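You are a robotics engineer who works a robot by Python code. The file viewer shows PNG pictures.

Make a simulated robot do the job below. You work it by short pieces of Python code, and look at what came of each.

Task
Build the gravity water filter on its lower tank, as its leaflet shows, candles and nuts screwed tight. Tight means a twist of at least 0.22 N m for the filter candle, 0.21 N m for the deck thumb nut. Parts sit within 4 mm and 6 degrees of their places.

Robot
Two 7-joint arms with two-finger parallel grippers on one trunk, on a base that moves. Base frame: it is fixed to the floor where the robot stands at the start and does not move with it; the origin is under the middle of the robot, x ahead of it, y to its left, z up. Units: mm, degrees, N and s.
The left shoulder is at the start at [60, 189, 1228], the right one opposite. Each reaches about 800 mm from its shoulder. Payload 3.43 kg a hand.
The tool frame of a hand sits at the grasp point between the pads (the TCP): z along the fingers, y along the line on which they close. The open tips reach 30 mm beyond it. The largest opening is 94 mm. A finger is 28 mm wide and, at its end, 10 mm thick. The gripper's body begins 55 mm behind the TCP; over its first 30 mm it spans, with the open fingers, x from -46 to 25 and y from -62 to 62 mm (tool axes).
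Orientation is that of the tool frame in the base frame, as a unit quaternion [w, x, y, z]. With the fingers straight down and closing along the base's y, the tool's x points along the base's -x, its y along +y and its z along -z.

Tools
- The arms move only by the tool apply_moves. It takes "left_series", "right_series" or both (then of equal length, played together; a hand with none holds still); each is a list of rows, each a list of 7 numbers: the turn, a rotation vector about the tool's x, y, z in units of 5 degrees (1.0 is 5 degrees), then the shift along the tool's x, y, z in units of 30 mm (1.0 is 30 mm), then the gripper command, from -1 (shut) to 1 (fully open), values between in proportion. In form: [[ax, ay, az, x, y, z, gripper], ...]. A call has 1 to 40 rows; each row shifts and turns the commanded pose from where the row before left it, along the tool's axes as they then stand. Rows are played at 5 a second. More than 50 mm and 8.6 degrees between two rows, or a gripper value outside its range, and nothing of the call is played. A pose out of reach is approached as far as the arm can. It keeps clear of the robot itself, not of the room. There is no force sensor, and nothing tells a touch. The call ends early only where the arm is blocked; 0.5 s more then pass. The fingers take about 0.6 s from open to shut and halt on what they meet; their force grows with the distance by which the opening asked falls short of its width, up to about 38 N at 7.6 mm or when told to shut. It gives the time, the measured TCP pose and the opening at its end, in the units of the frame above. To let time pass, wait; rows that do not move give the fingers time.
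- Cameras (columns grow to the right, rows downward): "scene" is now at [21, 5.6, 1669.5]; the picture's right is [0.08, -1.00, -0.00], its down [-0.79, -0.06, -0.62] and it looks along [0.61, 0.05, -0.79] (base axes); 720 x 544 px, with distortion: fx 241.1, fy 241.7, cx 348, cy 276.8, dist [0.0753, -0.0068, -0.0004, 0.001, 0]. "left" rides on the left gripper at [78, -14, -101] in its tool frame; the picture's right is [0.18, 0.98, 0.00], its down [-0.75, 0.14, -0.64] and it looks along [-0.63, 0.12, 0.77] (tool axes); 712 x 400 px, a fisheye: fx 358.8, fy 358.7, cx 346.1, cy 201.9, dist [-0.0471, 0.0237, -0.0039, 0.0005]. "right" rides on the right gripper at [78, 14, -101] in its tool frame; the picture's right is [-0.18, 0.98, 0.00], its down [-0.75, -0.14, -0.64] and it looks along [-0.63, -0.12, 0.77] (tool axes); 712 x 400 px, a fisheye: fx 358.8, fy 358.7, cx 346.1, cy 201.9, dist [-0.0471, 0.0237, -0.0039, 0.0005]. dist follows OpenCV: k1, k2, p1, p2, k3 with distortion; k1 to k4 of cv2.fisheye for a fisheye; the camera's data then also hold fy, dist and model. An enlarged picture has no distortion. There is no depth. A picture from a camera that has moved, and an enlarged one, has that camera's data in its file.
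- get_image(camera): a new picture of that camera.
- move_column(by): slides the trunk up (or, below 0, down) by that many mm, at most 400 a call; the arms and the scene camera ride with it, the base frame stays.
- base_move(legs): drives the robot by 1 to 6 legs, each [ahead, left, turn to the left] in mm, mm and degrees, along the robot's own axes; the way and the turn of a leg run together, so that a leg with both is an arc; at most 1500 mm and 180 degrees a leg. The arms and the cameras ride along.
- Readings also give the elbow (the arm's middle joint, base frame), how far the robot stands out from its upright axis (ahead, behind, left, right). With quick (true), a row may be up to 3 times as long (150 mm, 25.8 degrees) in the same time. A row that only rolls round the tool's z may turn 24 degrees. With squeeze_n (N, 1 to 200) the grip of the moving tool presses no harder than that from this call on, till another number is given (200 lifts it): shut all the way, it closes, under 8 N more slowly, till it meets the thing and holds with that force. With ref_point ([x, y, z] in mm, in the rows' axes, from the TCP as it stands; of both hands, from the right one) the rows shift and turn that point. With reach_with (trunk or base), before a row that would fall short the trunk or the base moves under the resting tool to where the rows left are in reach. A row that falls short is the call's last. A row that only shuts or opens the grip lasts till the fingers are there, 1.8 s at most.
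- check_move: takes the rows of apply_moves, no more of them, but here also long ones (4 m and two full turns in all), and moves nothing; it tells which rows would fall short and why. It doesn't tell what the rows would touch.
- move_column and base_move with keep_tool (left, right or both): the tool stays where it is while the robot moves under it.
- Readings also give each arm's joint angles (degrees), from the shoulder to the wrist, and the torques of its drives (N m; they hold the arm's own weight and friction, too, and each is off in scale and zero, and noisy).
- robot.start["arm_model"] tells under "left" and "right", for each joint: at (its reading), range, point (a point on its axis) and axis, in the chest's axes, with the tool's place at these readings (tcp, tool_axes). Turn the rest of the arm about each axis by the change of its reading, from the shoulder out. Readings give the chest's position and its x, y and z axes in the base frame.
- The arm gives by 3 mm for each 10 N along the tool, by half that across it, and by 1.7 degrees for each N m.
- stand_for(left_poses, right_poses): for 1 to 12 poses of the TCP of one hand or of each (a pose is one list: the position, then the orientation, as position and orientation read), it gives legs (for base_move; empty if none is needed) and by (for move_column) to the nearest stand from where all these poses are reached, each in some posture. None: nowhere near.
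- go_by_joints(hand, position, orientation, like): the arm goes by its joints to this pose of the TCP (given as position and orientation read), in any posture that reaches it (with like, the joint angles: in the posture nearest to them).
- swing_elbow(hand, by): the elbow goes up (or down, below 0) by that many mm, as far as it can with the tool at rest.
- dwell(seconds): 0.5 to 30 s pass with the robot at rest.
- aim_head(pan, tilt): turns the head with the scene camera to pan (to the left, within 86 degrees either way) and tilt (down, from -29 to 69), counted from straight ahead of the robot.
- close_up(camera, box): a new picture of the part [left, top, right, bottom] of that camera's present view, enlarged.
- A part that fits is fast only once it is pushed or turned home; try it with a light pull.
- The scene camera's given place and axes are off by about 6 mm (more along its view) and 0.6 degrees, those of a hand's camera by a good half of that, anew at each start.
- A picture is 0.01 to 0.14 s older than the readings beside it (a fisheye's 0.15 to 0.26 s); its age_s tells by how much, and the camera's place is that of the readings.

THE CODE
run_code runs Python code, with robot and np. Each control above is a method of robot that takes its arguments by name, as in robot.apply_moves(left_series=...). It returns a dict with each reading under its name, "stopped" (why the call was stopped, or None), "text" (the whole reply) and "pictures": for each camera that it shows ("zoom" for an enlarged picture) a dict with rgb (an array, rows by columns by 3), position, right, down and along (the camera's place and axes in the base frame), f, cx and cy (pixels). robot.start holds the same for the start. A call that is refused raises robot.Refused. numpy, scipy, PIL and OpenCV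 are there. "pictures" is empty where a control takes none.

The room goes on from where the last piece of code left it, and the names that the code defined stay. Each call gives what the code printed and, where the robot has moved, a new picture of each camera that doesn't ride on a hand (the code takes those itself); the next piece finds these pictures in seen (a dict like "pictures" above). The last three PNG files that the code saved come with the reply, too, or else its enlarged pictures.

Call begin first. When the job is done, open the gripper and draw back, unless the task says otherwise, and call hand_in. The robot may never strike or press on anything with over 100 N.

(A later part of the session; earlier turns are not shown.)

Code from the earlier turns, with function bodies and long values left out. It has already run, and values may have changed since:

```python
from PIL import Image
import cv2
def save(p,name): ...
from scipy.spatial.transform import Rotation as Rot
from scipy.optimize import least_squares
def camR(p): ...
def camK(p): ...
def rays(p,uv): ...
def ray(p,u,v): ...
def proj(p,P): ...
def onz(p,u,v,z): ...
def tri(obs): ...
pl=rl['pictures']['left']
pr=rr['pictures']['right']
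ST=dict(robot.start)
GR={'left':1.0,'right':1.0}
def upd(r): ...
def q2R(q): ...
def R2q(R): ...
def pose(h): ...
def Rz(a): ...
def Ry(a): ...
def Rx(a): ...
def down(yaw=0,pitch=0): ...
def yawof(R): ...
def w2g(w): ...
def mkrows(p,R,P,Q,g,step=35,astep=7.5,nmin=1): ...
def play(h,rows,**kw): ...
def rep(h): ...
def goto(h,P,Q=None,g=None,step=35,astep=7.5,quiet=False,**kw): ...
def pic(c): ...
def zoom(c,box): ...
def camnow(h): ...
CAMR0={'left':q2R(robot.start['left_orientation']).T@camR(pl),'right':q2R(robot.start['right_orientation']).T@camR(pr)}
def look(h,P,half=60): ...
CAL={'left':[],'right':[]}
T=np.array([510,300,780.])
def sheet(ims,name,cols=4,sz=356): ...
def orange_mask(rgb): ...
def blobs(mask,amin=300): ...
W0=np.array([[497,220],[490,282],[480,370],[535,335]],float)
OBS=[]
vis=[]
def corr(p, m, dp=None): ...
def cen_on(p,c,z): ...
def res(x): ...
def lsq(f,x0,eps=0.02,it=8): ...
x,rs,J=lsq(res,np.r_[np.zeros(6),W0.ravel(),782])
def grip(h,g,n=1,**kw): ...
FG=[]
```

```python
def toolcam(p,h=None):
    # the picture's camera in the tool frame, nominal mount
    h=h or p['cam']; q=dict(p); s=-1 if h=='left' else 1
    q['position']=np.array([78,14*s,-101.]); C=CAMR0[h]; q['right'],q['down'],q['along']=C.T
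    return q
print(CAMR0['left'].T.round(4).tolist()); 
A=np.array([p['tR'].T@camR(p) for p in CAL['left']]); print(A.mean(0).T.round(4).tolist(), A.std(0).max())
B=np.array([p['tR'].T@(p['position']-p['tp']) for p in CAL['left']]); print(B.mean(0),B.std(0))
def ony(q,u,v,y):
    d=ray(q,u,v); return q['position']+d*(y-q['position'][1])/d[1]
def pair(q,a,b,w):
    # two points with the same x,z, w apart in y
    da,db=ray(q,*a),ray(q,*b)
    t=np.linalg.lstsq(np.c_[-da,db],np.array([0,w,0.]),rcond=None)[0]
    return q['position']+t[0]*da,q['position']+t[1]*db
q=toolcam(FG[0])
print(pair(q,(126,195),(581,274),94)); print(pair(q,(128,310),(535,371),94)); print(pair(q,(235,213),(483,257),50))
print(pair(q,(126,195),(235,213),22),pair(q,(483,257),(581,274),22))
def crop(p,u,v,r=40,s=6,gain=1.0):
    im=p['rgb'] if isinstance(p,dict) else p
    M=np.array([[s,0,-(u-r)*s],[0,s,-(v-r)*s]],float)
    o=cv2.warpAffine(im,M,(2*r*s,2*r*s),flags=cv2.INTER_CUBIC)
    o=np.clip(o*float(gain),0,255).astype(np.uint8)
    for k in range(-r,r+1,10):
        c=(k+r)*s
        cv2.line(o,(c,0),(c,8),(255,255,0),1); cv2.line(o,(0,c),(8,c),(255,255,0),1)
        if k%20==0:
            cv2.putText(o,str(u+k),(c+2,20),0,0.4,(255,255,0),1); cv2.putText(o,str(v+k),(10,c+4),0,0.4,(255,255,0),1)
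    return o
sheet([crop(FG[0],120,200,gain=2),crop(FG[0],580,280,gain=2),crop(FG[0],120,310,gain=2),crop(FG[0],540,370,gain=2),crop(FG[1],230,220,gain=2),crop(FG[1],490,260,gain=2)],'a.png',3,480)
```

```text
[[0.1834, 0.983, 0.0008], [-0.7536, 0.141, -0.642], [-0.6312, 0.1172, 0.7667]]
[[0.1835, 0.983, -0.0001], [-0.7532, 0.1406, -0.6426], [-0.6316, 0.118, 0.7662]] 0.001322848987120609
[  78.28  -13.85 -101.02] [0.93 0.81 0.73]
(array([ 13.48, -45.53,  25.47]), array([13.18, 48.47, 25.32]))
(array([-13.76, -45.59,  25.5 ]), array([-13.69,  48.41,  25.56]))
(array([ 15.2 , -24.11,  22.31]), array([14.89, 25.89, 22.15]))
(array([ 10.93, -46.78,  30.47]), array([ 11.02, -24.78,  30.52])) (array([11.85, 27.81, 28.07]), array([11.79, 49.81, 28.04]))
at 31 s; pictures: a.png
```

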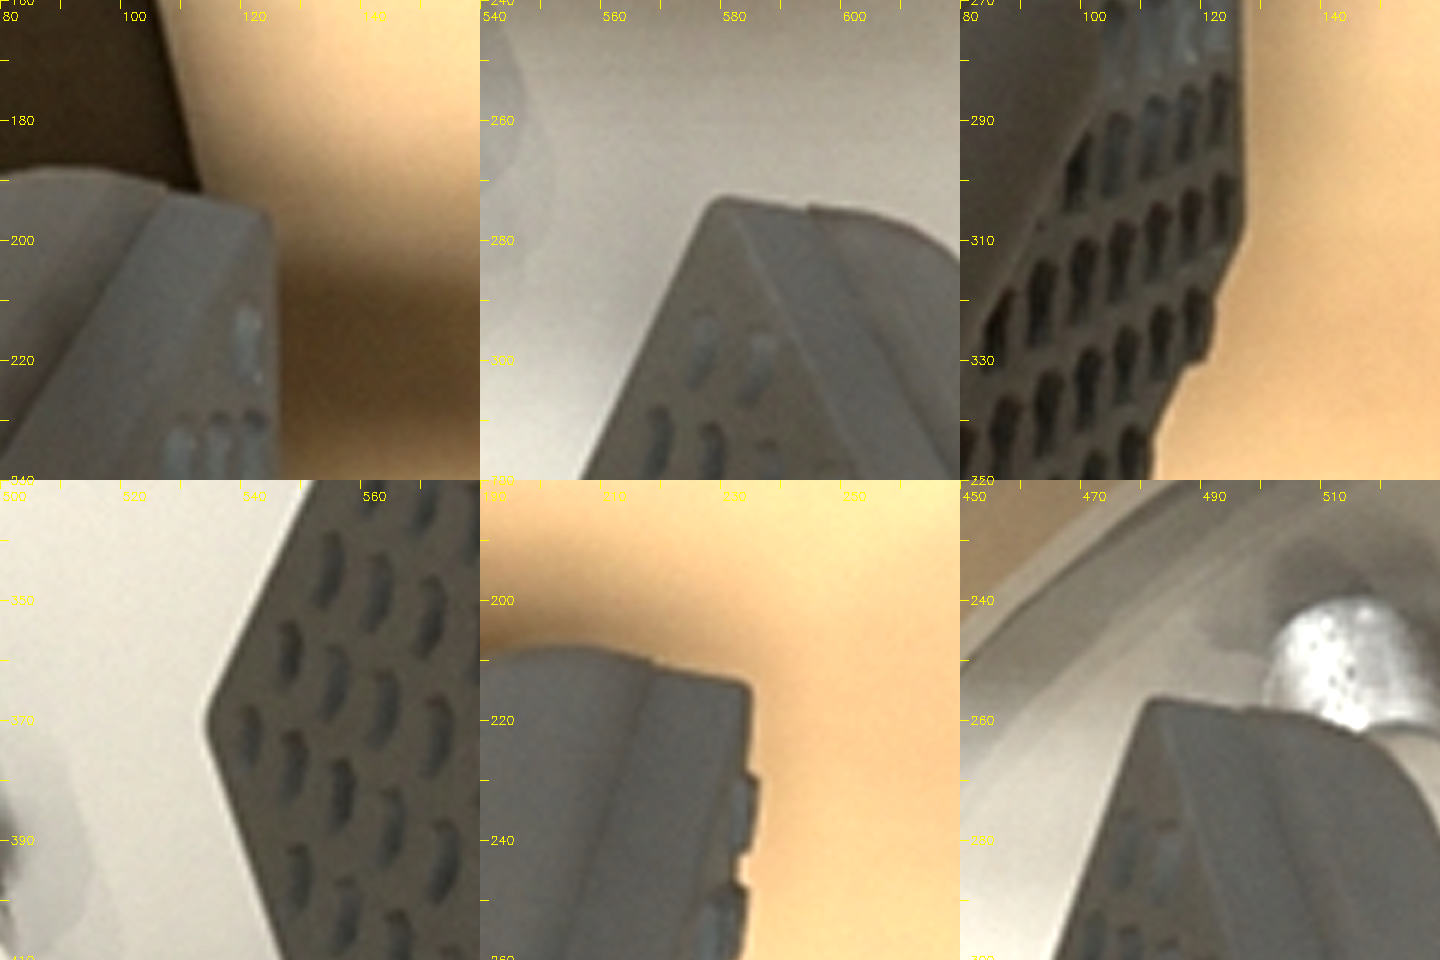

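```python
CAMR0['left']=Rot.from_matrix(np.array([p['tR'].T@camR(p) for p in CAL['left']])).mean().as_matrix()
FP=[(0,1,-1,125,195.5),(0,1,1,578.5,273),(0,-1,-1,127.5,308),(0,-1,1,534,370),(1,1,-1,235,213.5),(1,1,1,481,256),(1,-1,1,446.5,359.5)]
def toolcamc(p,m,h=None):
    q=toolcam(p,h); q['tR']=np.eye(3); return corr(q,m)
def fres(m,dl,hw,zt):
    out=[]
    for i,sx,sy,u,v in FP:
        q=toolcamc(FG[i],m); out+=list(proj(q,[sx*hw,sy*(FG[i]['w']/2+dl),zt])[0]-[u,v])
    return np.array(out)
def frompose(p,tp,tR,h):
    q=dict(p); s=-1 if h=='left' else 1
    q['position']=tp+tR@np.array([78,14*s,-101.]); C=tR@CAMR0[h]; q['right'],q['down'],q['along']=C.T; q['tR']=tR
    return q
def avgcam(p,wt=0.5):
    a=frompose(p,p['tp'],p['tR'],p['cam']); q=dict(p)
    q['position']=wt*a['position']+(1-wt)*p['position']
    C=Rot.from_matrix([camR(a),camR(p)]).mean([wt+1e-6,1-wt+1e-6]).as_matrix(); q['right'],q['down'],q['along']=C.T
    return q
for wt in [0,0.5,1]:
    PP=[avgcam(p,wt) for p in CAL['left']]
    def res(x):
        m=x[:6]; W=x[6:14].reshape(4,2); z=x[14]
        out=[]
        for i,k,c in OBS:
            out+=list((cen_on(corr(PP[i],m),c[::3],z)[0]-W[k])/1.2)
        return np.r_[out,fres(m,x[15],x[16],x[17])/0.8,m[:3]/3,m[3:]/0.35,(x[17]-29.8)/0.3,(x[16]-13.8)/0.5,(x[15]-0.6)/0.6]
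    x,rs,J=lsq(res,np.r_[np.zeros(6),W0.ravel(),772,0.5,14,30])
    print(wt,x,'rms',np.std(rs[:76])*1.2,rs[76:]); print(np.sqrt(np.diag(np.linalg.inv(J.T@J))))
```

```text
0 [  2.12  -1.94   1.31  -0.04  -0.02  -0.14 498.69 217.52 493.24 281.44 481.05 369.71 536.51 335.48 772.57   1.06  13.78  29.82] rms 0.756858073735248 [-0.06 -0.46  0.68  0.02 -0.65  1.07 -0.79  0.84  0.32  0.69  0.83  0.39 -1.11 -2.72  0.71 -0.65  0.44 -0.12 -0.06 -0.4   0.05 -0.04  0.76]
[0.63 0.32 0.76 0.09 0.17 0.09 0.56 0.63 0.39 0.4  0.42 0.46 0.42 0.41 1.1  0.22 0.11 0.3 ]
0.5 [  2.32  -1.77   1.44   0.01  -0.12  -0.11 499.43 217.04 493.82 281.03 481.6  369.21 537.05 334.99 773.13   1.04  13.78  29.78] rms 0.5997682514485556 [-0.07 -0.47  0.79  0.02 -0.52  1.   -0.74  0.85  0.32  0.68  0.81  0.37 -1.13 -2.75  0.77 -0.59  0.48  0.03 -0.33 -0.32 -0.06 -0.03  0.73]
[0.64 0.32 0.76 0.09 0.17 0.09 0.56 0.63 0.39 0.4  0.42 0.46 0.42 0.41 1.1  0.22 0.11 0.3 ]
1 [  2.51  -1.61   1.56   0.06  -0.21  -0.08 500.18 216.55 494.4  280.61 482.16 368.71 537.6  334.49 773.68   1.02  13.79  29.75] rms 0.684849530507289 [-0.09 -0.48  0.91  0.02 -0.39  0.94 -0.68  0.85  0.32  0.67  0.78  0.35 -1.15 -2.77  0.84 -0.54  0.52  0.18 -0.6  -0.24 -0.16 -0.02  0.7 ]
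[0.64 0.32 0.76 0.09 0.17 0.09 0.56 0.63 0.39 0.4  0.42 0.46 0.42 0.41 1.09 0.22 0.11 0.3 ]
at 31 s; pictures: none, as the robot has not moved
```

```python
MNT={'left':np.array([2.3,-1.8,1.45,0,-0.12,-0.11]),'right':np.zeros(6)}
CMD={'left':(np.array([601.,249.2,932.]),down(0)),'right':(np.array([357.3,-388.3,1078.]),down(0))}
LOG=[]
def applyrows(p,R,rows):
    p=p.copy();R=R.copy()
    for r in rows:
        p=p+R@(np.array(r[3:6])*30); R=R@Rot.from_rotvec(np.radians(np.array(r[:3])*5)).as_matrix()
    return p,R
def odd(r):
    keys=('t:','left_','right_','trunk travel','robot x','stands out','chest ','head pan','left joints allow','right joints allow')
    return [l for l in r['text'].split('\n') if l and not l.startswith(keys)]
def play(h,rows,**kw):
    r=None
    for i in range(0,len(rows),40):
        r=upd(robot.apply_moves(**{h+'_series':rows[i:i+40]},**kw))
        CMD[h]=applyrows(*CMD[h],rows[i:i+40])
        o=odd(r)
        if o: print('NOTE:',o)
        r['bad']=bool(r.get('stopped')) or any('short' in l for l in o)
        if r['bad']:
            CMD[h]=pose(h); print('resynced'); break
    return r
def err(h):
    p,R=pose(h); P,Q=CMD[h]
    return p-P,np.degrees(Rot.from_matrix(R@Q.T).as_rotvec())
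def rep(h,full=False):
    P,Q=CMD[h]; e,a=err(h)
    print(h,'t',ST['t'],'cmd',P.round(1),'yaw %.1f'%yawof(Q),'err',e.round(1),a.round(1),'w',ST[h+'_gripper_width'],'T',ST[h+'_joint torques'],*(['J',ST[h+'_joint angles']] if full else []))
def goto(h,P=None,Q=None,g=None,step=35,astep=7.5,quiet=False,full=False,**kw):
    p,R=CMD[h]
    if Q is None: Q=R
    if P is None: P=p
    if g is not None: GR[h]=g
    r=play(h,mkrows(p,R,P,Q,GR[h],step,astep),**kw)
    if not quiet: rep(h,full)
    return r
def rel(h,d,**kw): return goto(h,CMD[h][0]+np.array(d,float),**kw)
def wait(s=0.5): return upd(robot.dwell(seconds=s))
def fin(p,c):
    if c=='scene': return p
    p['tp'],p['tR']=pose(c); p['cam']=c; p['cmd']=CMD[c]; p['raw']={k:p[k] for k in('position','right','down','along')}
    return refin(p)
def refin(p,wc=0.33):
    c=p['cam']; s=-1 if c=='left' else 1; raw=p['raw']
    Rr=camR(raw)@CAMR0[c].T; Rr=Rot.from_matrix(Rr).as_matrix()
    pr_=raw['position']-Rr@np.array([78,14*s,-101.])
    if np.linalg.norm((pr_+p['tp'])/2-p['cmd'][0])>2.5: wc=0
    w=[(1-wc)/2,(1-wc)/2,wc+1e-9]
    P=w[0]*pr_+w[1]*p['tp']+w[2]*p['cmd'][0]
    R=Rot.from_matrix([Rr,p['tR'],p['cmd'][1]]).mean([1,1,wc+1e-9]).as_matrix()
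    p['eP'],p['eR']=P,R
    m=MNT[c]
    p['position']=P+R@(np.array([78,14*s,-101.])+m[:3])
    C=R@Rot.from_rotvec(np.radians(m[3:])).as_matrix()@CAMR0[c]
    p['right'],p['down'],p['along']=C.T
    return p
def pic(c): return fin(robot.get_image(camera=c)['pictures'][c],c)
def zoom(c,box): return fin(robot.close_up(camera=c,box=[float(b) for b in box])['pictures']['zoom'],c)
goto('left',[560,250,990],down(0),g=1)
TK=[]
for P,yaw in [([560,60,990],0),([640,170,990],-80),([560,-40,990],40)]:
    r=goto('left',P,down(yaw),full=True)
    if r['bad']: break
    wait(); TK.append(zoom('left',[160,0,560,330]))
for p,n in zip(TK,'abc'): save(p,n+'.png')
```

```text
left t 32.5 cmd [560. 250. 990.] yaw -0.0 err [-1.8  1.8  0.9] [-0.3 -0.3 -0.1] w 93.9 T [0.8, -14.8, -9.63, -3.91, -0.09, 0.03, 0.0]
left t 34.3 cmd [560.  60. 990.] yaw -0.0 err [-1.6  0.1 -0.7] [-0.2 -0.1  0. ] w 93.9 T [0.95, -16.27, -10.06, -4.06, 0.07, 0.0, -0.09] J [-14.4, 67.5, -14.8, 82.0, 0.3, 45.1, 14.1]
NOTE: ['left hand out of reach, approached as far as the arm can: row 8 (row 8: joint 6 at its end (1 is at the shoulder); short by 9.0 mm and 5.0 degrees)']
resynced
left t 36.8 cmd [610.8 135.2 991. ] yaw -53.0 err [0. 0. 0.] [0. 0. 0.] w 93.9 T [-0.14, -17.07, -11.04, -4.31, -0.06, 0.06, 0.02] J [-5.4, 75.6, -15.8, 64.9, 0.6, 55.2, -48.1]
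at 37 s; pictures: scene, a.png
```

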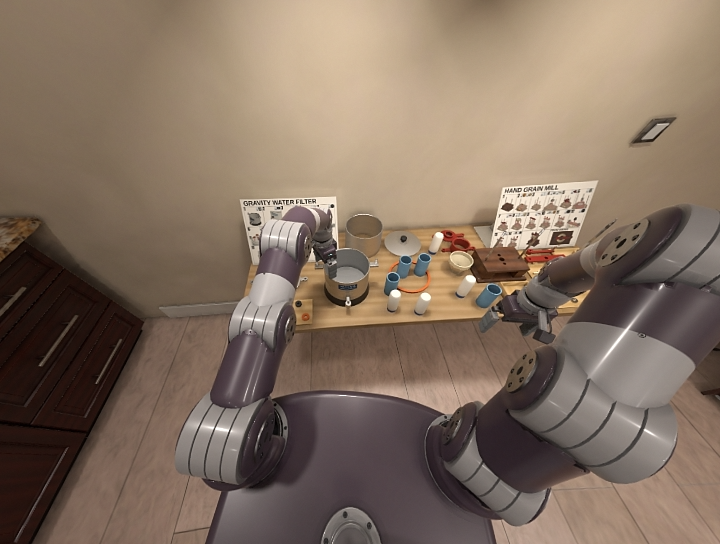

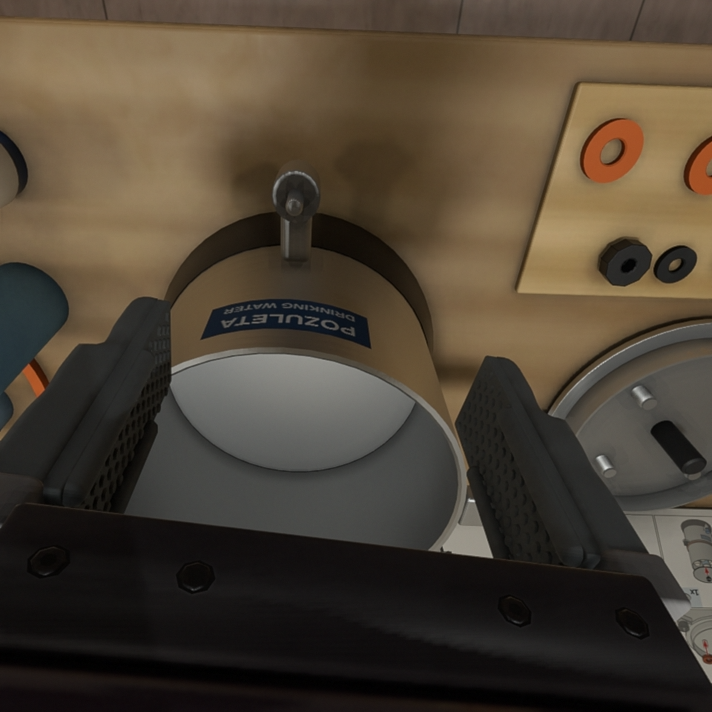

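```python
goto('left',[400,280,1050],down(0),full=True)
print(ST['stands out'])
r=goto('right',[330,-330,1050],down(90),full=True); wait()
b1=pic('right'); save(b1,'a.png')
r=goto('right',[260,-430,1000],down(90),full=True); wait()
b2=pic('right'); save(b2,'b.png'); print(ST['stands out'])
```

```text
left t 38.9 cmd [ 400.  280. 1050.] yaw -0.0 err [ 0.3  0.9 -0.5] [ 0.  -0.3 -0.2] w 93.9 T [0.07, -10.31, -7.77, -2.86, 0.04, 0.11, 0.01] J [15.2, 34.3, -3.7, 123.2, 0.4, 25.8, -15.9]
[449.0, 230.0, 343.0, 450.0]
right t 42.4 cmd [ 330. -330. 1050.] yaw 90.0 err [-0.4 -0.3  0.7] [ 0.2  0.2 -0.2] w 93.9 T [-0.17, -12.77, -10.89, -4.12, -0.04, -0.07, -0.02] J [27.9, 11.7, 27.7, 116.1, 0.2, 24.6, -117.8]
right t 44.2 cmd [ 260. -430. 1000.] yaw 90.0 err [0.7 0.5 0.1] [ 0.3  0.2 -0.2] w 93.9 T [-0.61, -14.51, -10.8, -3.35, -0.11, -0.08, -0.02] J [50.4, 19.9, 31.5, 111.3, 0.2, 17.6, -140.4]
[450.0, 230.0, 342.0, 534.0]
at 45 s; pictures: scene, a.png, b.png
```

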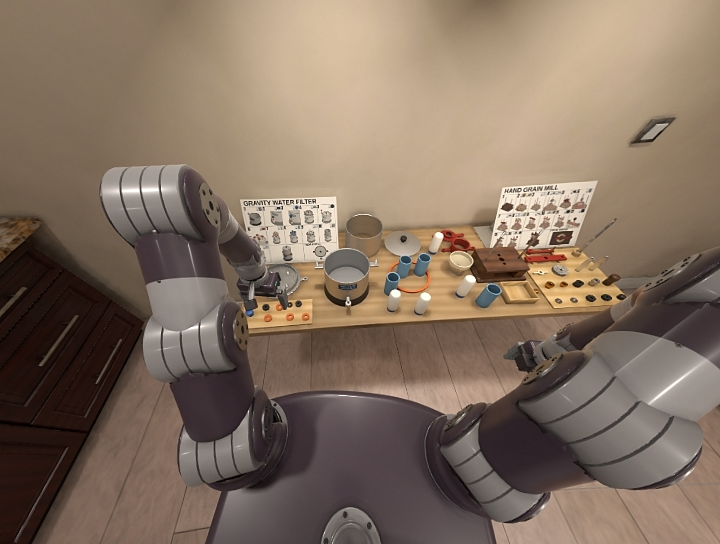

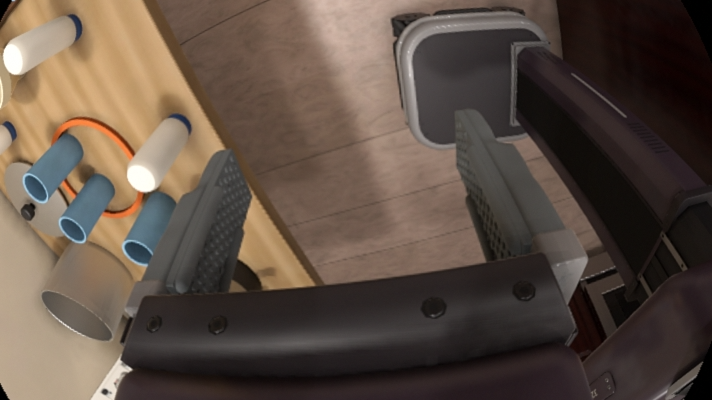

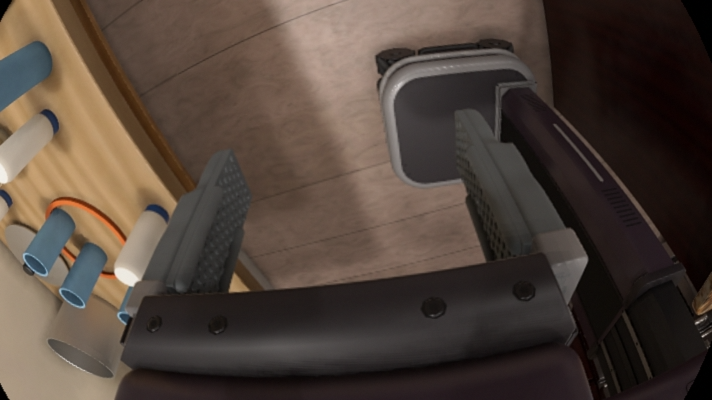

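```python
goto('right',[330,-330,1060],down(0),full=True)
before={h:pose(h) for h in CMD}; b0=ST['robot x, y, heading']
r=upd(robot.base_move(legs=[[170,0,0]])); print(r['text'])
def resync(h,n=1):
    p,R=pose(h); q=robot.get_image(camera=h)['pictures'][h]; s=-1 if h=='left' else 1
    Rr=Rot.from_matrix(camR(q)@CAMR0[h].T).as_matrix(); p2=q['position']-Rr@np.array([78,14*s,-101.])
    CMD[h]=((p+p2)/2,Rot.from_matrix([R,Rr]).mean().as_matrix())
wait(1)
for h in CMD: resync(h); rep(h)
```

```text
right t 47.8 cmd [ 330. -330. 1060.] yaw 0.0 err [-0.5  0.2 -0.6] [0. 0. 0.] w 93.9 T [-0.5, -12.55, -11.27, -4.25, -0.16, 0.14, 0.03] J [27.5, 10.0, 27.5, 116.4, 0.0, 26.1, -27.6]
t: 49.7
left_position: [569.0, 281.9, 1048.6]
left_orientation: [0.0, 0.002, 1.0, 0.0]
left_gripper_width: 93.9
left_joint angles: [15.1, 34.4, -3.7, 123.0, 0.0, 26.0, -15.6]
left_joint torques: [1.22, -10.59, -7.41, -2.8, 0.07, 0.14, -0.07]
left_elbow: [420.8, 240.5, 1483.3]
right_position: [499.9, -329.4, 1059.4]
right_orientation: [-0.001, -0.001, 1.0, 0.0]
right_gripper_width: 93.9
right_joint angles: [27.5, 10.2, 27.5, 116.3, 0.0, 26.1, -27.6]
right_joint torques: [0.07, -12.47, -10.54, -4.14, -0.03, -0.03, -0.01]
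right_elbow: [362.0, -260.7, 1494.6]
trunk travel left (down, up): [-804.0, 186.0]
robot x, y, heading: [168.3, 2.2, 0.1]
stands out: [452.0, 241.0, 343.0, 391.0]
chest position: [170.6, -0.4, 1231.2]
chest axes: [[1.0, 0.0016, -0.0028], [-0.0016, 1.0, 0.0001], [0.0028, -0.0001, 1.0]]
head pan, tilt: [4.3, 51.9]
left t 50.7 cmd [ 566.6  281.2 1049.4] yaw -0.3 err [-0.1  0.4  0.3] [-0.  -0.1 -0. ] w 93.9 T [0.45, -10.26, -7.77, -3.18, 0.0, 0.2, 0.02]
right t 50.7 cmd [ 497.1 -327.8 1059.8] yaw 0.1 err [-0.2  1.2 -0.2] [ 0.1 -0.1 -0. ] w 93.9 T [-0.5, -11.33, -11.04, -4.75, -0.1, 0.06, 0.03]
at 51 s; pictures: scene
```

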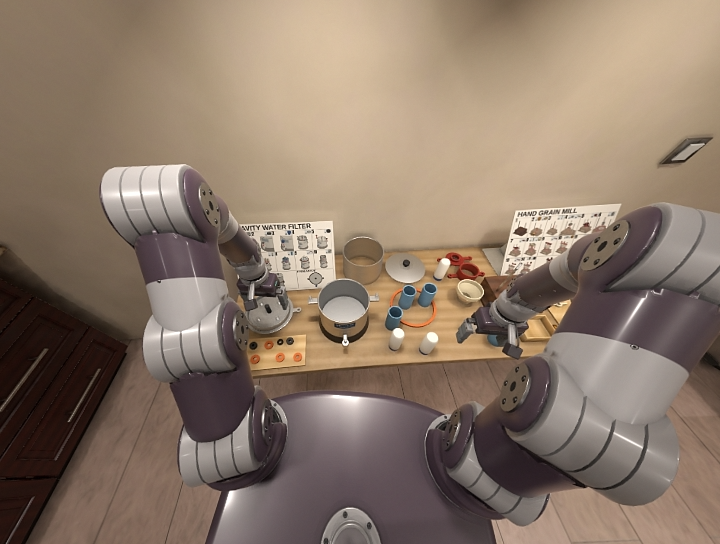

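```python
TK=[]
for P,yaw in [([660,130,1030],-85),([600,50,1030],0),([640,-30,1030],70)]:
    r=goto('left',P,down(yaw),full=True)
    if r['bad']: break
    wait(); TK.append(zoom('left',[160,0,560,330]))
for p,n in zip(TK,'abc'): save(p,n+'.png')
```

```text
left t 53.7 cmd [ 660.  130. 1030.] yaw -85.0 err [ 3.5 -0.8 -0.9] [ 0.1 -0.1 -0.2] w 93.9 T [0.95, -13.55, -8.74, -3.36, 0.05, 0.09, 0.02] J [-7.8, 47.5, -5.2, 101.4, -0.1, 36.2, -77.5]
left t 57.1 cmd [ 600.   50. 1030.] yaw 0.0 err [ 1.9 -0.6  0.1] [ 0.1 -0.2 -0. ] w 93.9 T [0.99, -12.14, -8.38, -3.38, 0.13, 0.19, -0.04] J [-20.7, 40.4, -0.3, 109.8, -0.4, 29.9, 21.0]
left t 60.7 cmd [ 640.  -30. 1030.] yaw 70.0 err [ 0.   0.2 -1. ] [ 0.3  0.2 -0.1] w 93.9 T [0.4, -14.4, -9.41, -4.08, 0.03, 0.09, -0.03] J [-27.9, 50.4, -3.2, 91.6, -0.3, 41.3, 97.9]
at 61 s; pictures: scene, a.png, b.png, c.png
```

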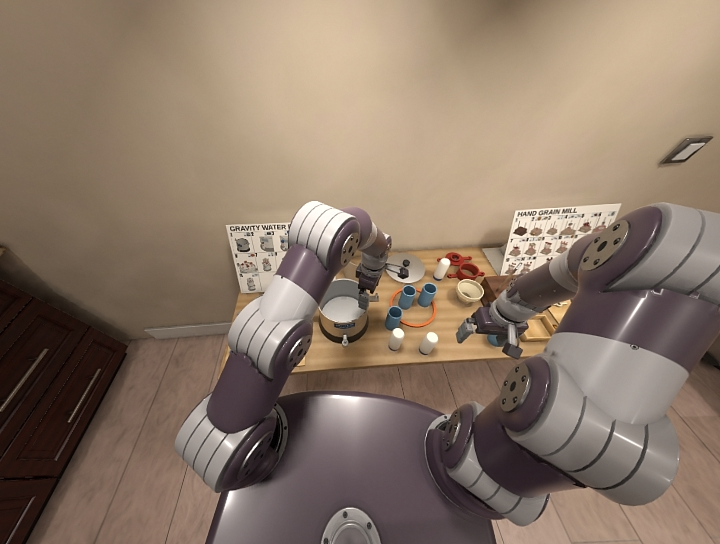

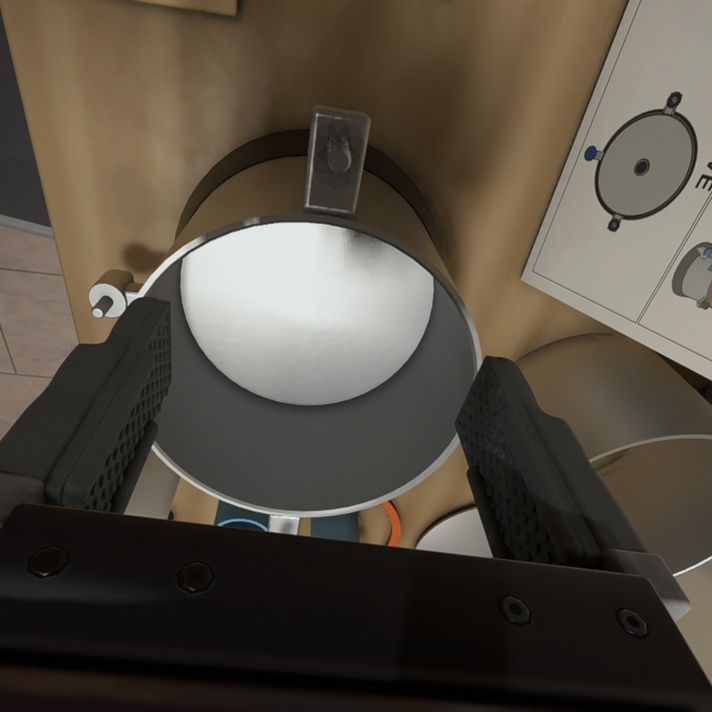

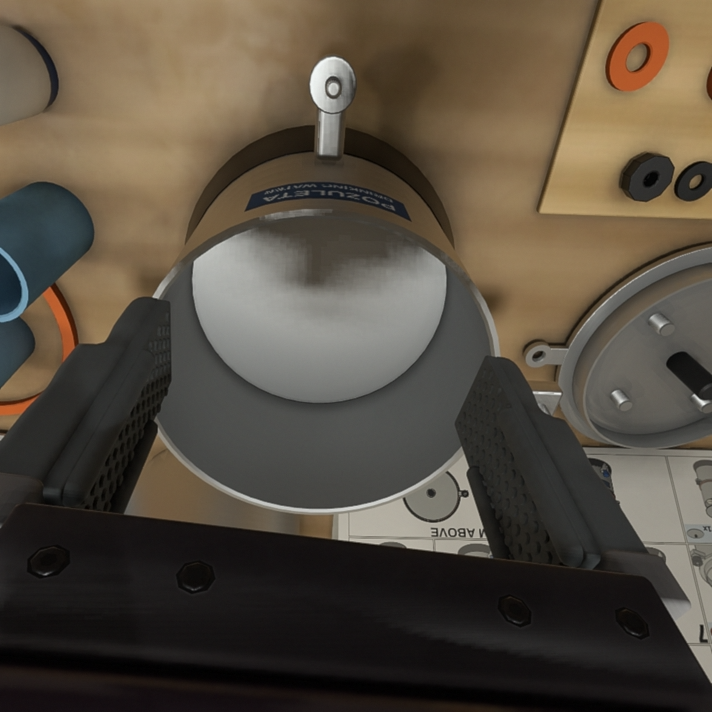

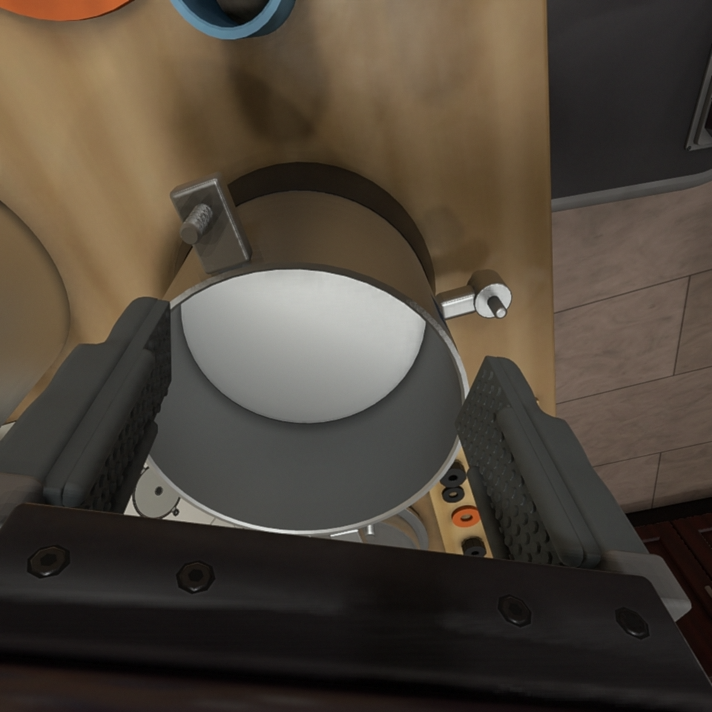

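```python
from scipy.ndimage import map_coordinates
def circ(c,r,n=72,a0=0,a1=360):
    a=np.radians(np.linspace(a0,a1,n,endpoint=(a1-a0)<360)); return np.c_[c[0]+r*np.cos(a),c[1]+r*np.sin(a),np.full(n,c[2])]
def draw(p,items,gain=1.0,scale=1,box=None):
    im=np.clip(p['rgb']*float(gain),0,255).astype(np.uint8); off=np.zeros(2)
    if box is not None:
        im=im[box[1]:box[3],box[0]:box[2]]; off=np.array(box[:2],float)
    if scale!=1: im=cv2.resize(im,None,fx=scale,fy=scale,interpolation=cv2.INTER_CUBIC)
    im=np.ascontiguousarray(im)
    cols=[(0,255,0),(255,0,255),(0,255,255),(255,255,0),(255,80,80),(80,160,255)]
    for k,P in enumerate(items):
        for u,v in (proj(p,P)-off+0.5)*scale-0.5:
            if abs(u)<1e4 and abs(v)<1e4: cv2.circle(im,(int(round(u*16)),int(round(v*16))),14,cols[k%6],-1,cv2.LINE_AA,4)
    return im
def put(im,name): Image.fromarray(im).save(name)
def circ_from(obs,x0,fix={}):
    # obs: list of (pic,[(u,v),...]) on one level circle; x0=(cx,cy,z,r)
    def f(x):
        o=[]
        for p,uv in obs:
            d=rays(p,uv); X=p['position']+d*((x[2]-p['position'][2])/d[:,2])[:,None]
            o+=list(np.hypot(X[:,0]-x[0],X[:,1]-x[1])-x[3])
        return np.r_[o,[(x[k]-v)*100 for k,v in fix.items()]]
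    s=least_squares(f,x0,loss='soft_l1',f_scale=0.4); return s.x,s.fun
def edges(p,c,r,win=4,n=90,a0=0,a1=360,pol=0,thr=3.0,chan=None):
    f=cv2.GaussianBlur(p['rgb'].astype(np.float32),(0,0),0.8)
    if chan is not None: f=chan(f)[...,None]
    A=proj(p,circ(c,r,n,a0,a1)); B=proj(p,circ(c,r+0.5,n,a0,a1))
    Tg=proj(p,circ(c,r,n,a0+0.5,a1+0.5))-A; N=np.c_[Tg[:,1],-Tg[:,0]]; N/=np.linalg.norm(N,axis=1,keepdims=True)
    N*=np.sign(np.sum(N*(B-A),1))[:,None]
    t=np.arange(-win-1,win+1.01,0.25); out=[]
    H,W=f.shape[:2]
    for a,nn in zip(A,N):
        if not(win+3<a[0]<W-win-3 and win+3<a[1]<H-win-3): continue
        S=a+t[:,None]*nn
        pr_=np.array([map_coordinates(f[...,k],[S[:,1],S[:,0]],order=1) for k in range(f.shape[2])])
        g=(pr_[:,8:]-pr_[:,:-8])/2
        s=np.sqrt((g**2).mean(0)) if pol==0 else pol*g.mean(0)
        i=int(np.argmax(s))
        if s[i]<thr or i==0 or i==len(s)-1: continue
        out.append(a+t[i+4]*nn)
    return np.array(out).reshape(-1,2)
def fitcirc(ps,x0,fix={},wins=(6,3,2),**kw):
    x=np.array(x0,float)
    for w in wins:
        obs=[(p,edges(p,x[:3],x[3],w,**kw)) for p in ps]; obs=[o for o in obs if len(o[1])]
        x,f=circ_from(obs,x,fix)
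    return x,round(float(np.median(np.abs(f))),2),len(f)
print('stem top',tri([(TK[0],98,312),(TK[1],333,88),(TK[2],500,312)]))
print('body top',tri([(TK[0],107,300),(TK[1],332,84),(TK[2],493,301)]))
x,f=circ_from([(TK[0],[(305,215),(480,370),(300,518),(200,233)]),(TK[1],[(320,209),(497,340),(330,514),(200,483)]),(TK[2],[(310,264),(469,395),(320,534),(170,300)])],[660,45,900,80]); print(x,f)
RIM=fitcirc(TK,x,wins=(2,2)); print(RIM); RIM=RIM[0]
sheet([draw(p,[circ(RIM,RIM[3])]) for p in TK],'a.png',3,600)
```

```text
stem top (array([541.07,  42.02, 852.13]), [0.77, 0.27, 0.83])
body top (array([540.9 ,  42.14, 835.62]), [0.85, 0.13, 0.84])
[669.63  58.11 921.38  94.86] [ 0.04 -1.2  -0.25  1.32 -0.17 -0.07  0.2   3.05 -0.58  0.23 -0.33  0.23]
(array([669.44,  58.41, 920.33,  94.83]), 0.38, 179)
at 61 s; pictures: a.png
```

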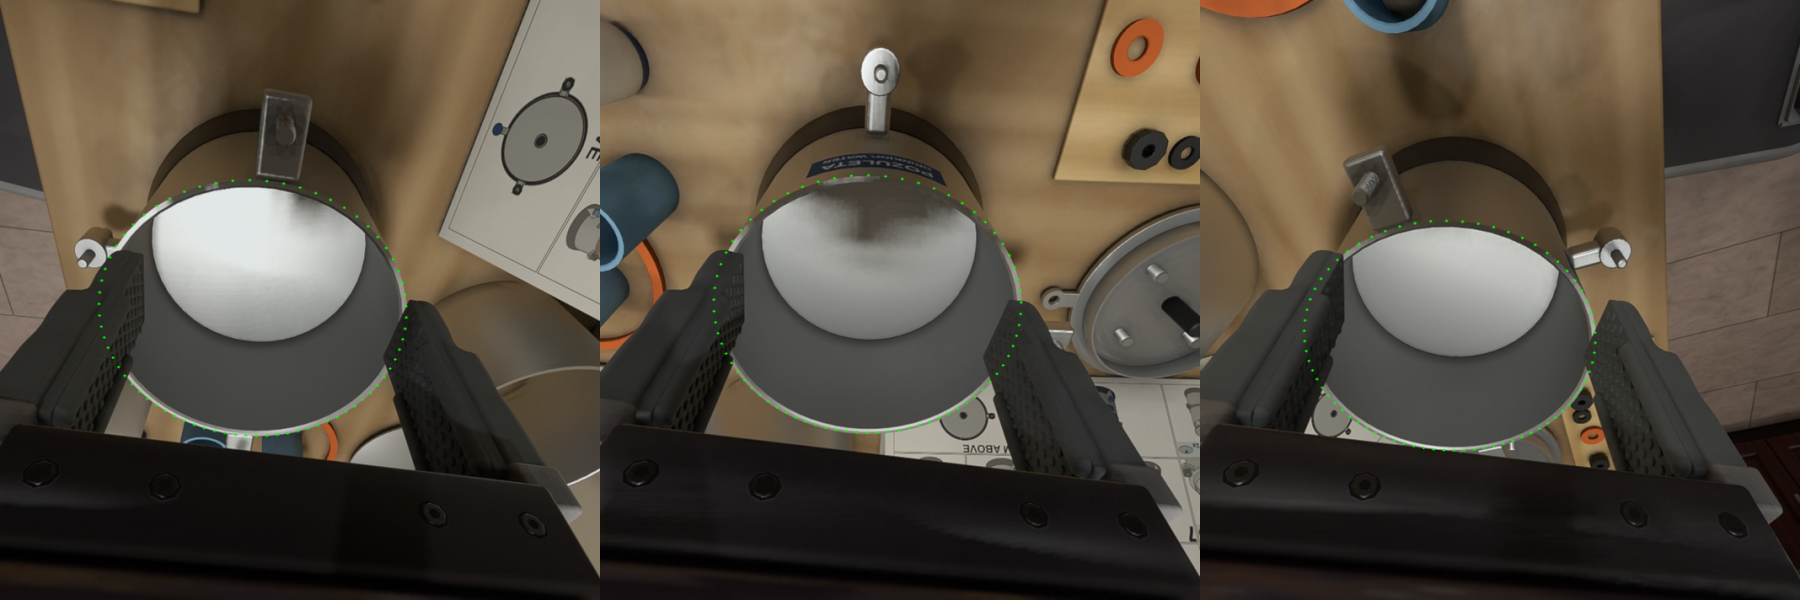

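```python
TAP=np.array([541,42.1,835.6])
goto('left',[520,40,1000],down(7))
r=goto('left',[500,37,900],down(7),full=True); wait()
t1=look('left',TAP+[0,0,5],40); save(t1,'a.png')
goto('left',[500,37,990],down(7),quiet=True)
goto('left',[510,300,990],down(0),quiet=True)
r=goto('left',[520,300,840],down(0),full=True); wait()
BW=np.array([546,296,772.])
w1=look('left',BW+[0,-10,0],75); save(w1,'b.png')
r=goto('left',[490,430,850],down(0),full=True); wait()
k1=look('left',[520,450,780],60); save(k1,'c.png')
```

```text
left t 63.6 cmd [ 520.   40. 1000.] yaw 7.0 err [1.  1.2 0.3] [-0.1 -0.1 -0.1] w 93.9 T [0.51, -10.71, -7.53, -2.01, -0.05, 0.14, 0.06]
left t 64.7 cmd [500.  37. 900.] yaw 7.0 err [1.2 1.5 2. ] [-0.   0.1 -0.1] w 93.9 T [0.51, -11.49, -6.63, -0.52, 0.14, 0.06, -0.04] J [-28.9, 47.5, 16.9, 115.2, -0.4, 0.4, 36.0]
left t 70.3 cmd [520. 300. 840.] yaw 0.0 err [ 3.5  0.4 -0.7] [-0.1  0.1 -0.1] w 93.9 T [0.16, -11.87, -6.42, -0.64, 0.03, 0.09, 0.04] J [20.5, 61.6, 12.8, 109.9, -0.3, -4.3, -20.4]
left t 72.6 cmd [490. 430. 850.] yaw 0.0 err [ 2.9  0.2 -0. ] [-0.1  0.1 -0.1] w 93.9 T [0.61, -13.45, -7.06, -1.27, -0.05, 0.15, 0.01] J [42.0, 62.7, 8.9, 103.9, -0.1, 4.5, -42.2]
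at 73 s; pictures: scene, a.png, b.png, c.png
```

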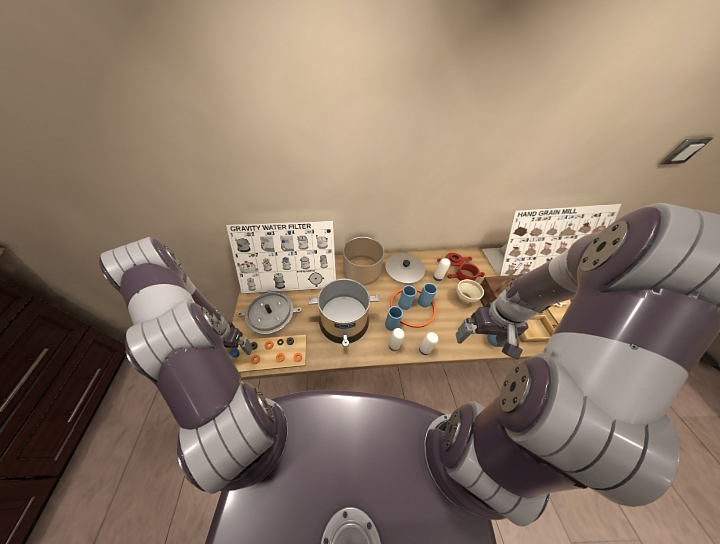

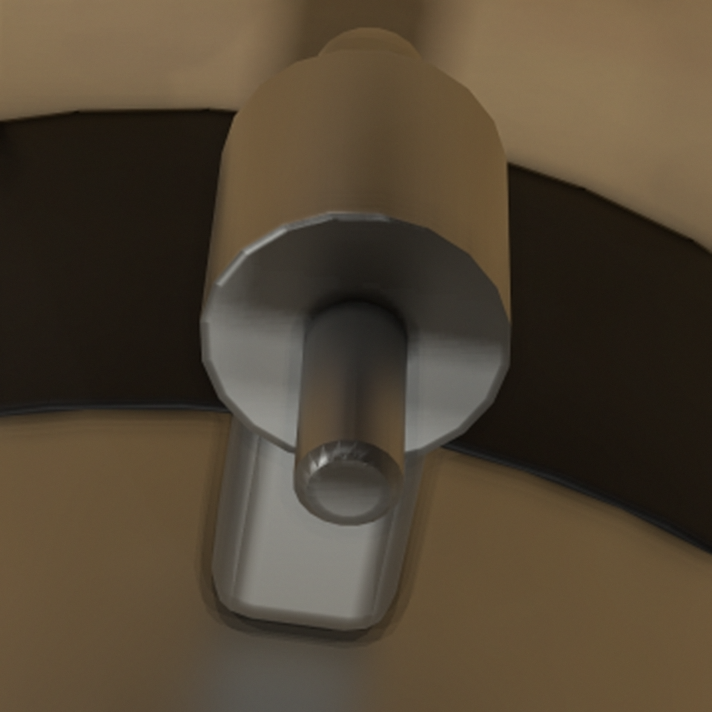

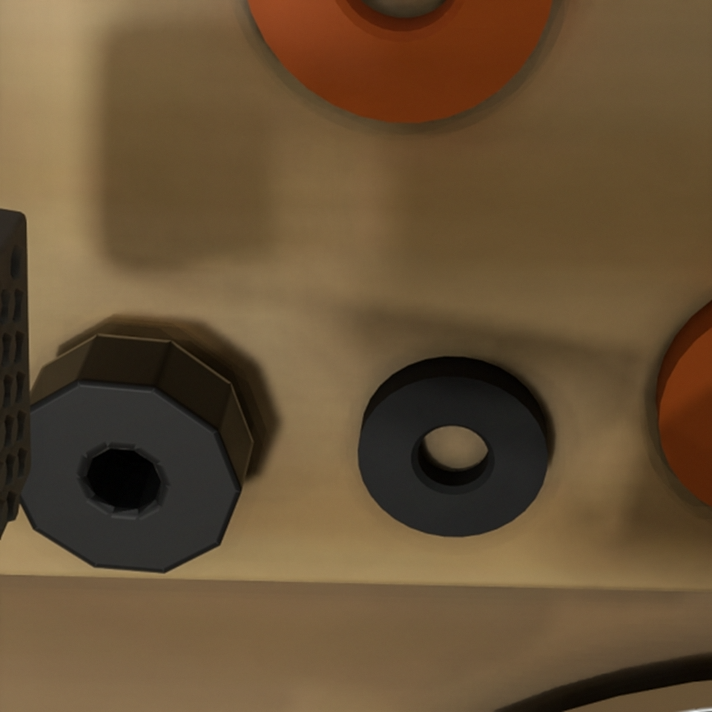

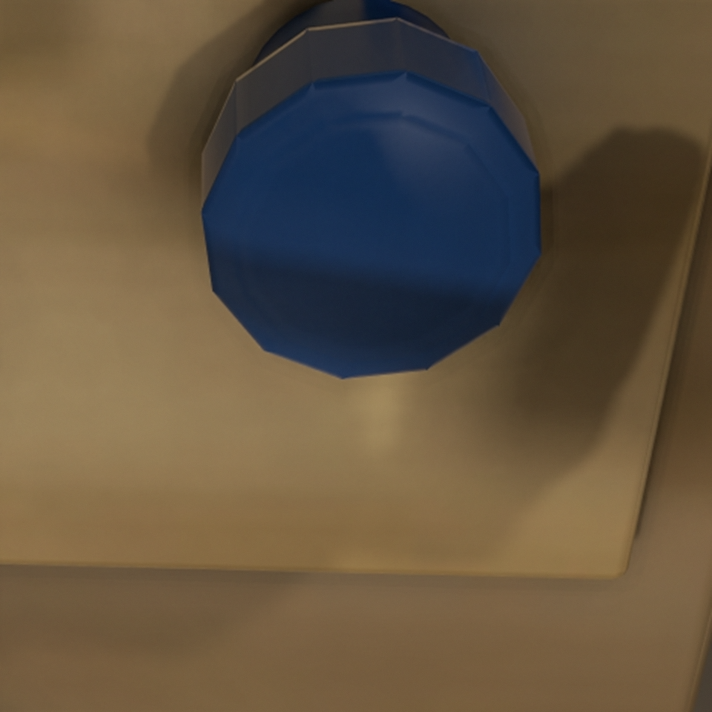

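```python
def cfit(p,uv,z,r0=10):
    X=np.array([onz(p,u,v,z) for u,v in uv]); 
    return circ_from([(p,uv)],[*X.mean(0)[:2],z,r0],{2:z})[0]
tb=cfit(t1,[(201,322),(358,212),(510,350),(440,447),(225,268),(480,266),(250,425)],835.6); print('tap body',tb)
print('stem base',cfit(t1,[(304,335),(357,298),(408,338),(325,306),(390,310)],835.6))
for z in (850,851,852,853): print('stem top',cfit(t1,[(293,478),(350,440),(405,485),(350,526)],z))
for z in (773,774,775,776):
    print('bw outer',cfit(w1,[(358,452),(452,375),(548,455),(452,537),(385,512),(520,512)],z),'hole chamfer',cfit(w1,[(411,456),(452,424),(494,459),(452,494)],z))
print('bw inner',cfit(w1,[(417,457),(452,486),(488,460)],774))
for z in (769,770,771,772): print('bw bottom',cfit(w1,[(363,415),(400,368),(455,356),(510,372),(545,415)],z))
for z in (782,784,786,788): print('nut',cfit(w1,[(79,380),(155,385),(220,427),(241,488),(222,545),(165,572),(95,567),(37,530),(27,412)],z))
for z in (790,793,796): print('knob',cfit(k1,[(319,75),(404,72),(488,103),(540,172),(541,254),(500,325),(428,370),(344,378),(266,351),(213,290),(202,211),(240,131)],z))
# the same from calibration views
C=[corr(avgcam(p),MNT['left']) for p in CAL['left']]
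print(tri([(C[1],(507-356)*2,201*2),(C[2],(852-712)*2,172*2),(C[3],(1202-1068)*2,149*2),(C[8],230*2,(887-712)*2),(C[7],(1284-1068)*2,(553-356)*2),(w1,452,458)]))
print('knob',tri([(C[2],(954-712)*2,282*2),(C[3],(1241-1068)*2,295*2),(C[4],269*2,(621-356)*2),(k1,372,226)]))
print('nut',tri([(C[1],(464-356)*2,186*2),(C[2],(826-712)*2,139*2),(C[3],(1200-1068)*2,106*2),(C[8],224*2,(930-712)*2),(C[7],(1259-1068)*2,(589-356)*2),(w1,123,480)]))
```

```text
tap body [540.54  41.18 835.6   11.9 ]
stem base [540.41  41.11 835.6    4.  ]
stem top [542.68  41.68 850.     4.09]
stem top [541.89  41.49 851.     4.06]
stem top [541.09  41.29 852.     4.03]
stem top [540.29  41.09 853.     4.01]
bw outer [551.6  295.66 773.    12.03] hole chamfer [551.69 295.7  773.     5.24]
bw outer [550.95 295.59 774.    11.95] hole chamfer [551.04 295.63 774.     5.21]
bw outer [550.29 295.52 775.    11.88] hole chamfer [550.38 295.57 775.     5.18]
bw outer [549.64 295.46 776.    11.81] hole chamfer [549.73 295.5  776.     5.15]
bw inner [550.57 295.57 774.     4.46]
bw bottom [551.12 295.74 769.    12.05]
bw bottom [550.48 295.68 770.    11.98]
bw bottom [549.85 295.61 771.    11.91]
bw bottom [549.21 295.54 772.    11.84]
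nut [556.01 256.84 782.    14.18]
nut [554.57 257.19 784.    14.  ]
nut [553.13 257.54 786.    13.82]
nut [551.69 257.9  788.    13.64]
knob [496.36 445.09 790.    15.35]
knob [494.79 444.52 793.    15.06]
knob [493.21 443.95 796.    14.77]
(array([551.76, 295.57, 771.42]), [1.48, 1.24, 0.74, 0.56, 1.54, 0.63])
knob (array([495.08, 444.67, 791.75]), [0.86, 0.62, 0.34, 0.26])
nut (array([554.75, 256.33, 783.98]), [2.12, 1.79, 0.78, 0.02, 1.34, 0.52])
at 73 s; pictures: none, as the robot has not moved
```

```python
def learn(h,a=0.4):
    # pull the tracked command toward the readings (free air only)
    p,R=pose(h); q=robot.get_image(camera=h)['pictures'][h]; s=-1 if h=='left' else 1
    Rr=Rot.from_matrix(camR(q)@CAMR0[h].T).as_matrix(); p2=q['position']-Rr@np.array([78,14*s,-101.])
    P,Q=CMD[h]; e=(p+p2)/2-P
    Rm=Rot.from_matrix([R,Rr]).mean()
    er=(Rm*Rot.from_matrix(Q).inv()).as_rotvec()
    CMD[h]=(P+a*e,Rot.from_rotvec(a*er).as_matrix()@Q)
    return e
def column(by):
    c0=ST['chest position'][2]; t0=ST['trunk travel left (down, up)']
    r=upd(robot.move_column(by=by)); print(odd(r),ST['trunk travel left (down, up)'])
    wait(0.5)
    for h in CMD:
        CMD[h]=(CMD[h][0]+[0,0,by],CMD[h][1]); print(h,learn(h,0.6))
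print(learn('left',0.7))
goto('left',[500,350,1000],down(0))
goto('right',[497,-328,1120],down(0))
column(-70)
BW=np.array([551.3,295.6,773.6])
goto('left',[551.3,295.6,900],down(-90),g=w2g(40),full=True); wait(); print(learn('left'))
goto('left',[551.3,295.6,825],down(-90),full=True); wait(); print(learn('left'))
w2=look('left',BW,70); put(draw(w2,[circ(BW,12),circ(BW,5.2)]),'a.png')
```

```text
[ 2.73  0.09 -0.05]
left t 74.7 cmd [ 500.  350. 1000.] yaw 0.0 err [ 0.3 -2.1 -0.1] [-0.   0.1 -0.1] w 93.9 T [0.89, -9.98, -7.09, -1.96, 0.05, 0.24, -0.01]
right t 75.6 cmd [ 497. -328. 1120.] yaw 0.0 err [-0.1  0.1  1.1] [-0.1 -0.1  0. ] w 93.9 T [-0.56, -10.67, -11.3, -5.78, -0.06, 0.07, 0.03]
[] [-735.0, 255.0]
left [ 0.09 -2.22  2.06]
right [0.76 1.42 2.32]
left t 80.5 cmd [551.3 295.6 900. ] yaw -90.0 err [ 1.6 -0.8 -0.5] [ 0.2 -0.2 -0. ] w 40.1 T [0.83, -11.77, -7.54, -1.8, 0.07, 0.08, -0.05] J [17.8, 39.8, 10.0, 117.3, -0.7, 12.5, -107.2]
[ 0.7  -1.15 -0.24]
left t 82.1 cmd [551.3 295.6 825. ] yaw -90.0 err [-0.6 -0.7 -1.3] [ 0.2 -0.2  0.2] w 40.1 T [0.69, -12.43, -7.44, -1.33, -0.07, 0.03, 0.04] J [17.9, 51.4, 14.0, 110.0, -1.7, 4.2, -106.2]
[-0.7  -0.63 -0.86]
at 83 s; pictures: scene, a.png
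```

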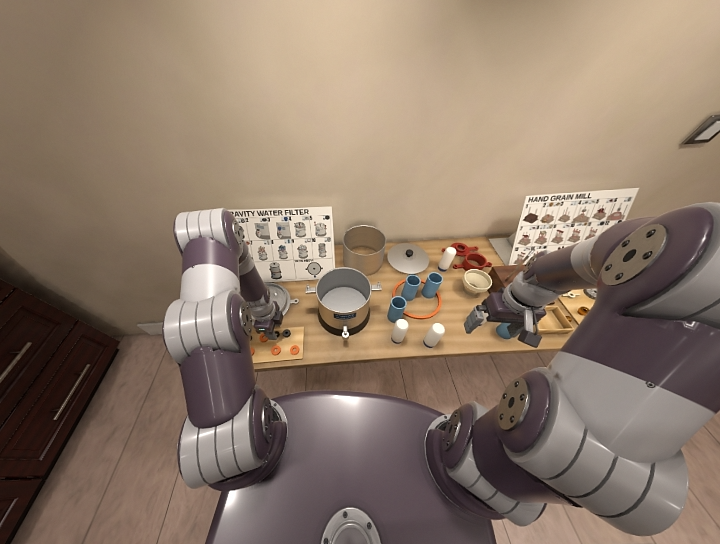

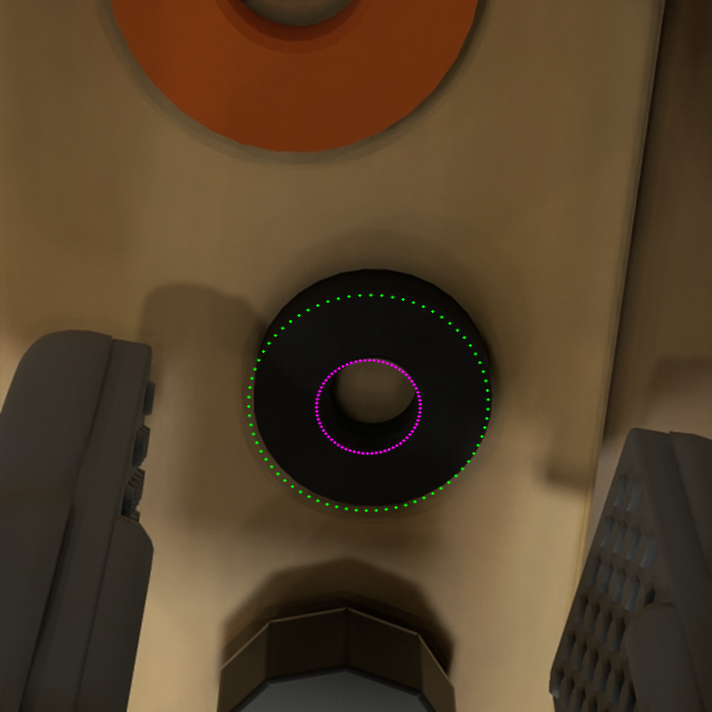

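```python
goto('left',[551.7,296,805],down(-90),g=w2g(36)); wait()
def shift(a,b,box):
    A=cv2.cvtColor(a['rgb'],cv2.COLOR_RGB2GRAY).astype(np.float32); B=cv2.cvtColor(b['rgb'],cv2.COLOR_RGB2GRAY).astype(np.float32)
    x0,y0,x1,y1=box; r=cv2.matchTemplate(B,A[y0:y1,x0:x1],cv2.TM_CCOEFF_NORMED); _,mv,_,(i,j)=cv2.minMaxLoc(r)
    def sub(a,b,c): return 0.5*(a-c)/(a-2*b+c)
    try: return np.array([i+sub(*r[j,i-1:i+2])-x0,j+sub(*r[j-1:j+2,i])-y0]),mv
    except Exception: return np.array([i-x0,j-y0],float),mv
BOX=[280,85,410,215]
prev=zoom('left',BOX); TS=[prev]
uv=proj(prev,BW)[0]; print(uv,'expected px per mm',proj(prev,BW+[0,0,1])[0]-uv)
for z in [803,802,801,800,799,798]:
    goto('left',[551.7,296,z]); wait(0.5); cur=zoom('left',BOX); uv=proj(prev,BW)[0].astype(int)
    s=shift(prev,cur,(uv[0]-100,uv[1]-150,uv[0]+100,uv[1]+100)); print('   ',z,s,'est z',cur['eP'][2].round(1)); prev=cur; TS.append(cur)
    if z<802 and s[0][1]<1.5: break
save(cur,'a.png')
```

```text
left t 83.3 cmd [551.7 296.  805. ] yaw -90.0 err [ 0.3 -0.8  0.1] [-0.2 -0.2  0.2] w 36.0 T [0.46, -12.65, -7.1, -1.0, -0.07, 0.03, 0.08]
[369.34 374.23] expected px per mm [0.05 6.59]
left t 84.3 cmd [551.7 296.  803. ] yaw -90.0 err [ 0.9 -0.8 -1.8] [-0.2 -0.2  0.2] w 36.0 T [0.7, -12.42, -7.26, -0.92, 0.04, 0.09, -0.05]
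    803 (array([ 3.76, 10.22]), 0.9852515459060669) est z 802.6
left t 85.1 cmd [551.7 296.  802. ] yaw -90.0 err [ 0.9 -0.8 -0.7] [-0.2 -0.2  0.2] w 36.0 T [0.28, -12.41, -7.46, -1.12, 0.02, 0.09, -0.02]
    802 (array([0.06, 0.08]), 0.9947273135185242) est z 802.2
left t 86.1 cmd [551.7 296.  801. ] yaw -90.0 err [ 1.8 -0.7  0.4] [-0.2 -0.2  0.2] w 36.0 T [0.75, -12.4, -7.41, -1.31, -0.02, 0.03, -0.04]
    801 (array([ 0.98, 22.36]), 0.9652016758918762) est z 801.2
left t 87.2 cmd [551.7 296.  800. ] yaw -90.0 err [ 0.5 -2.2 -0.8] [-0.2 -0.2  0.2] w 36.0 T [0.85, -12.87, -7.31, -1.21, 0.05, 0.1, -0.03]
    800 (array([-5.57,  0.79]), 0.9806244969367981) est z 799.7
at 88 s; pictures: scene, a.png
```

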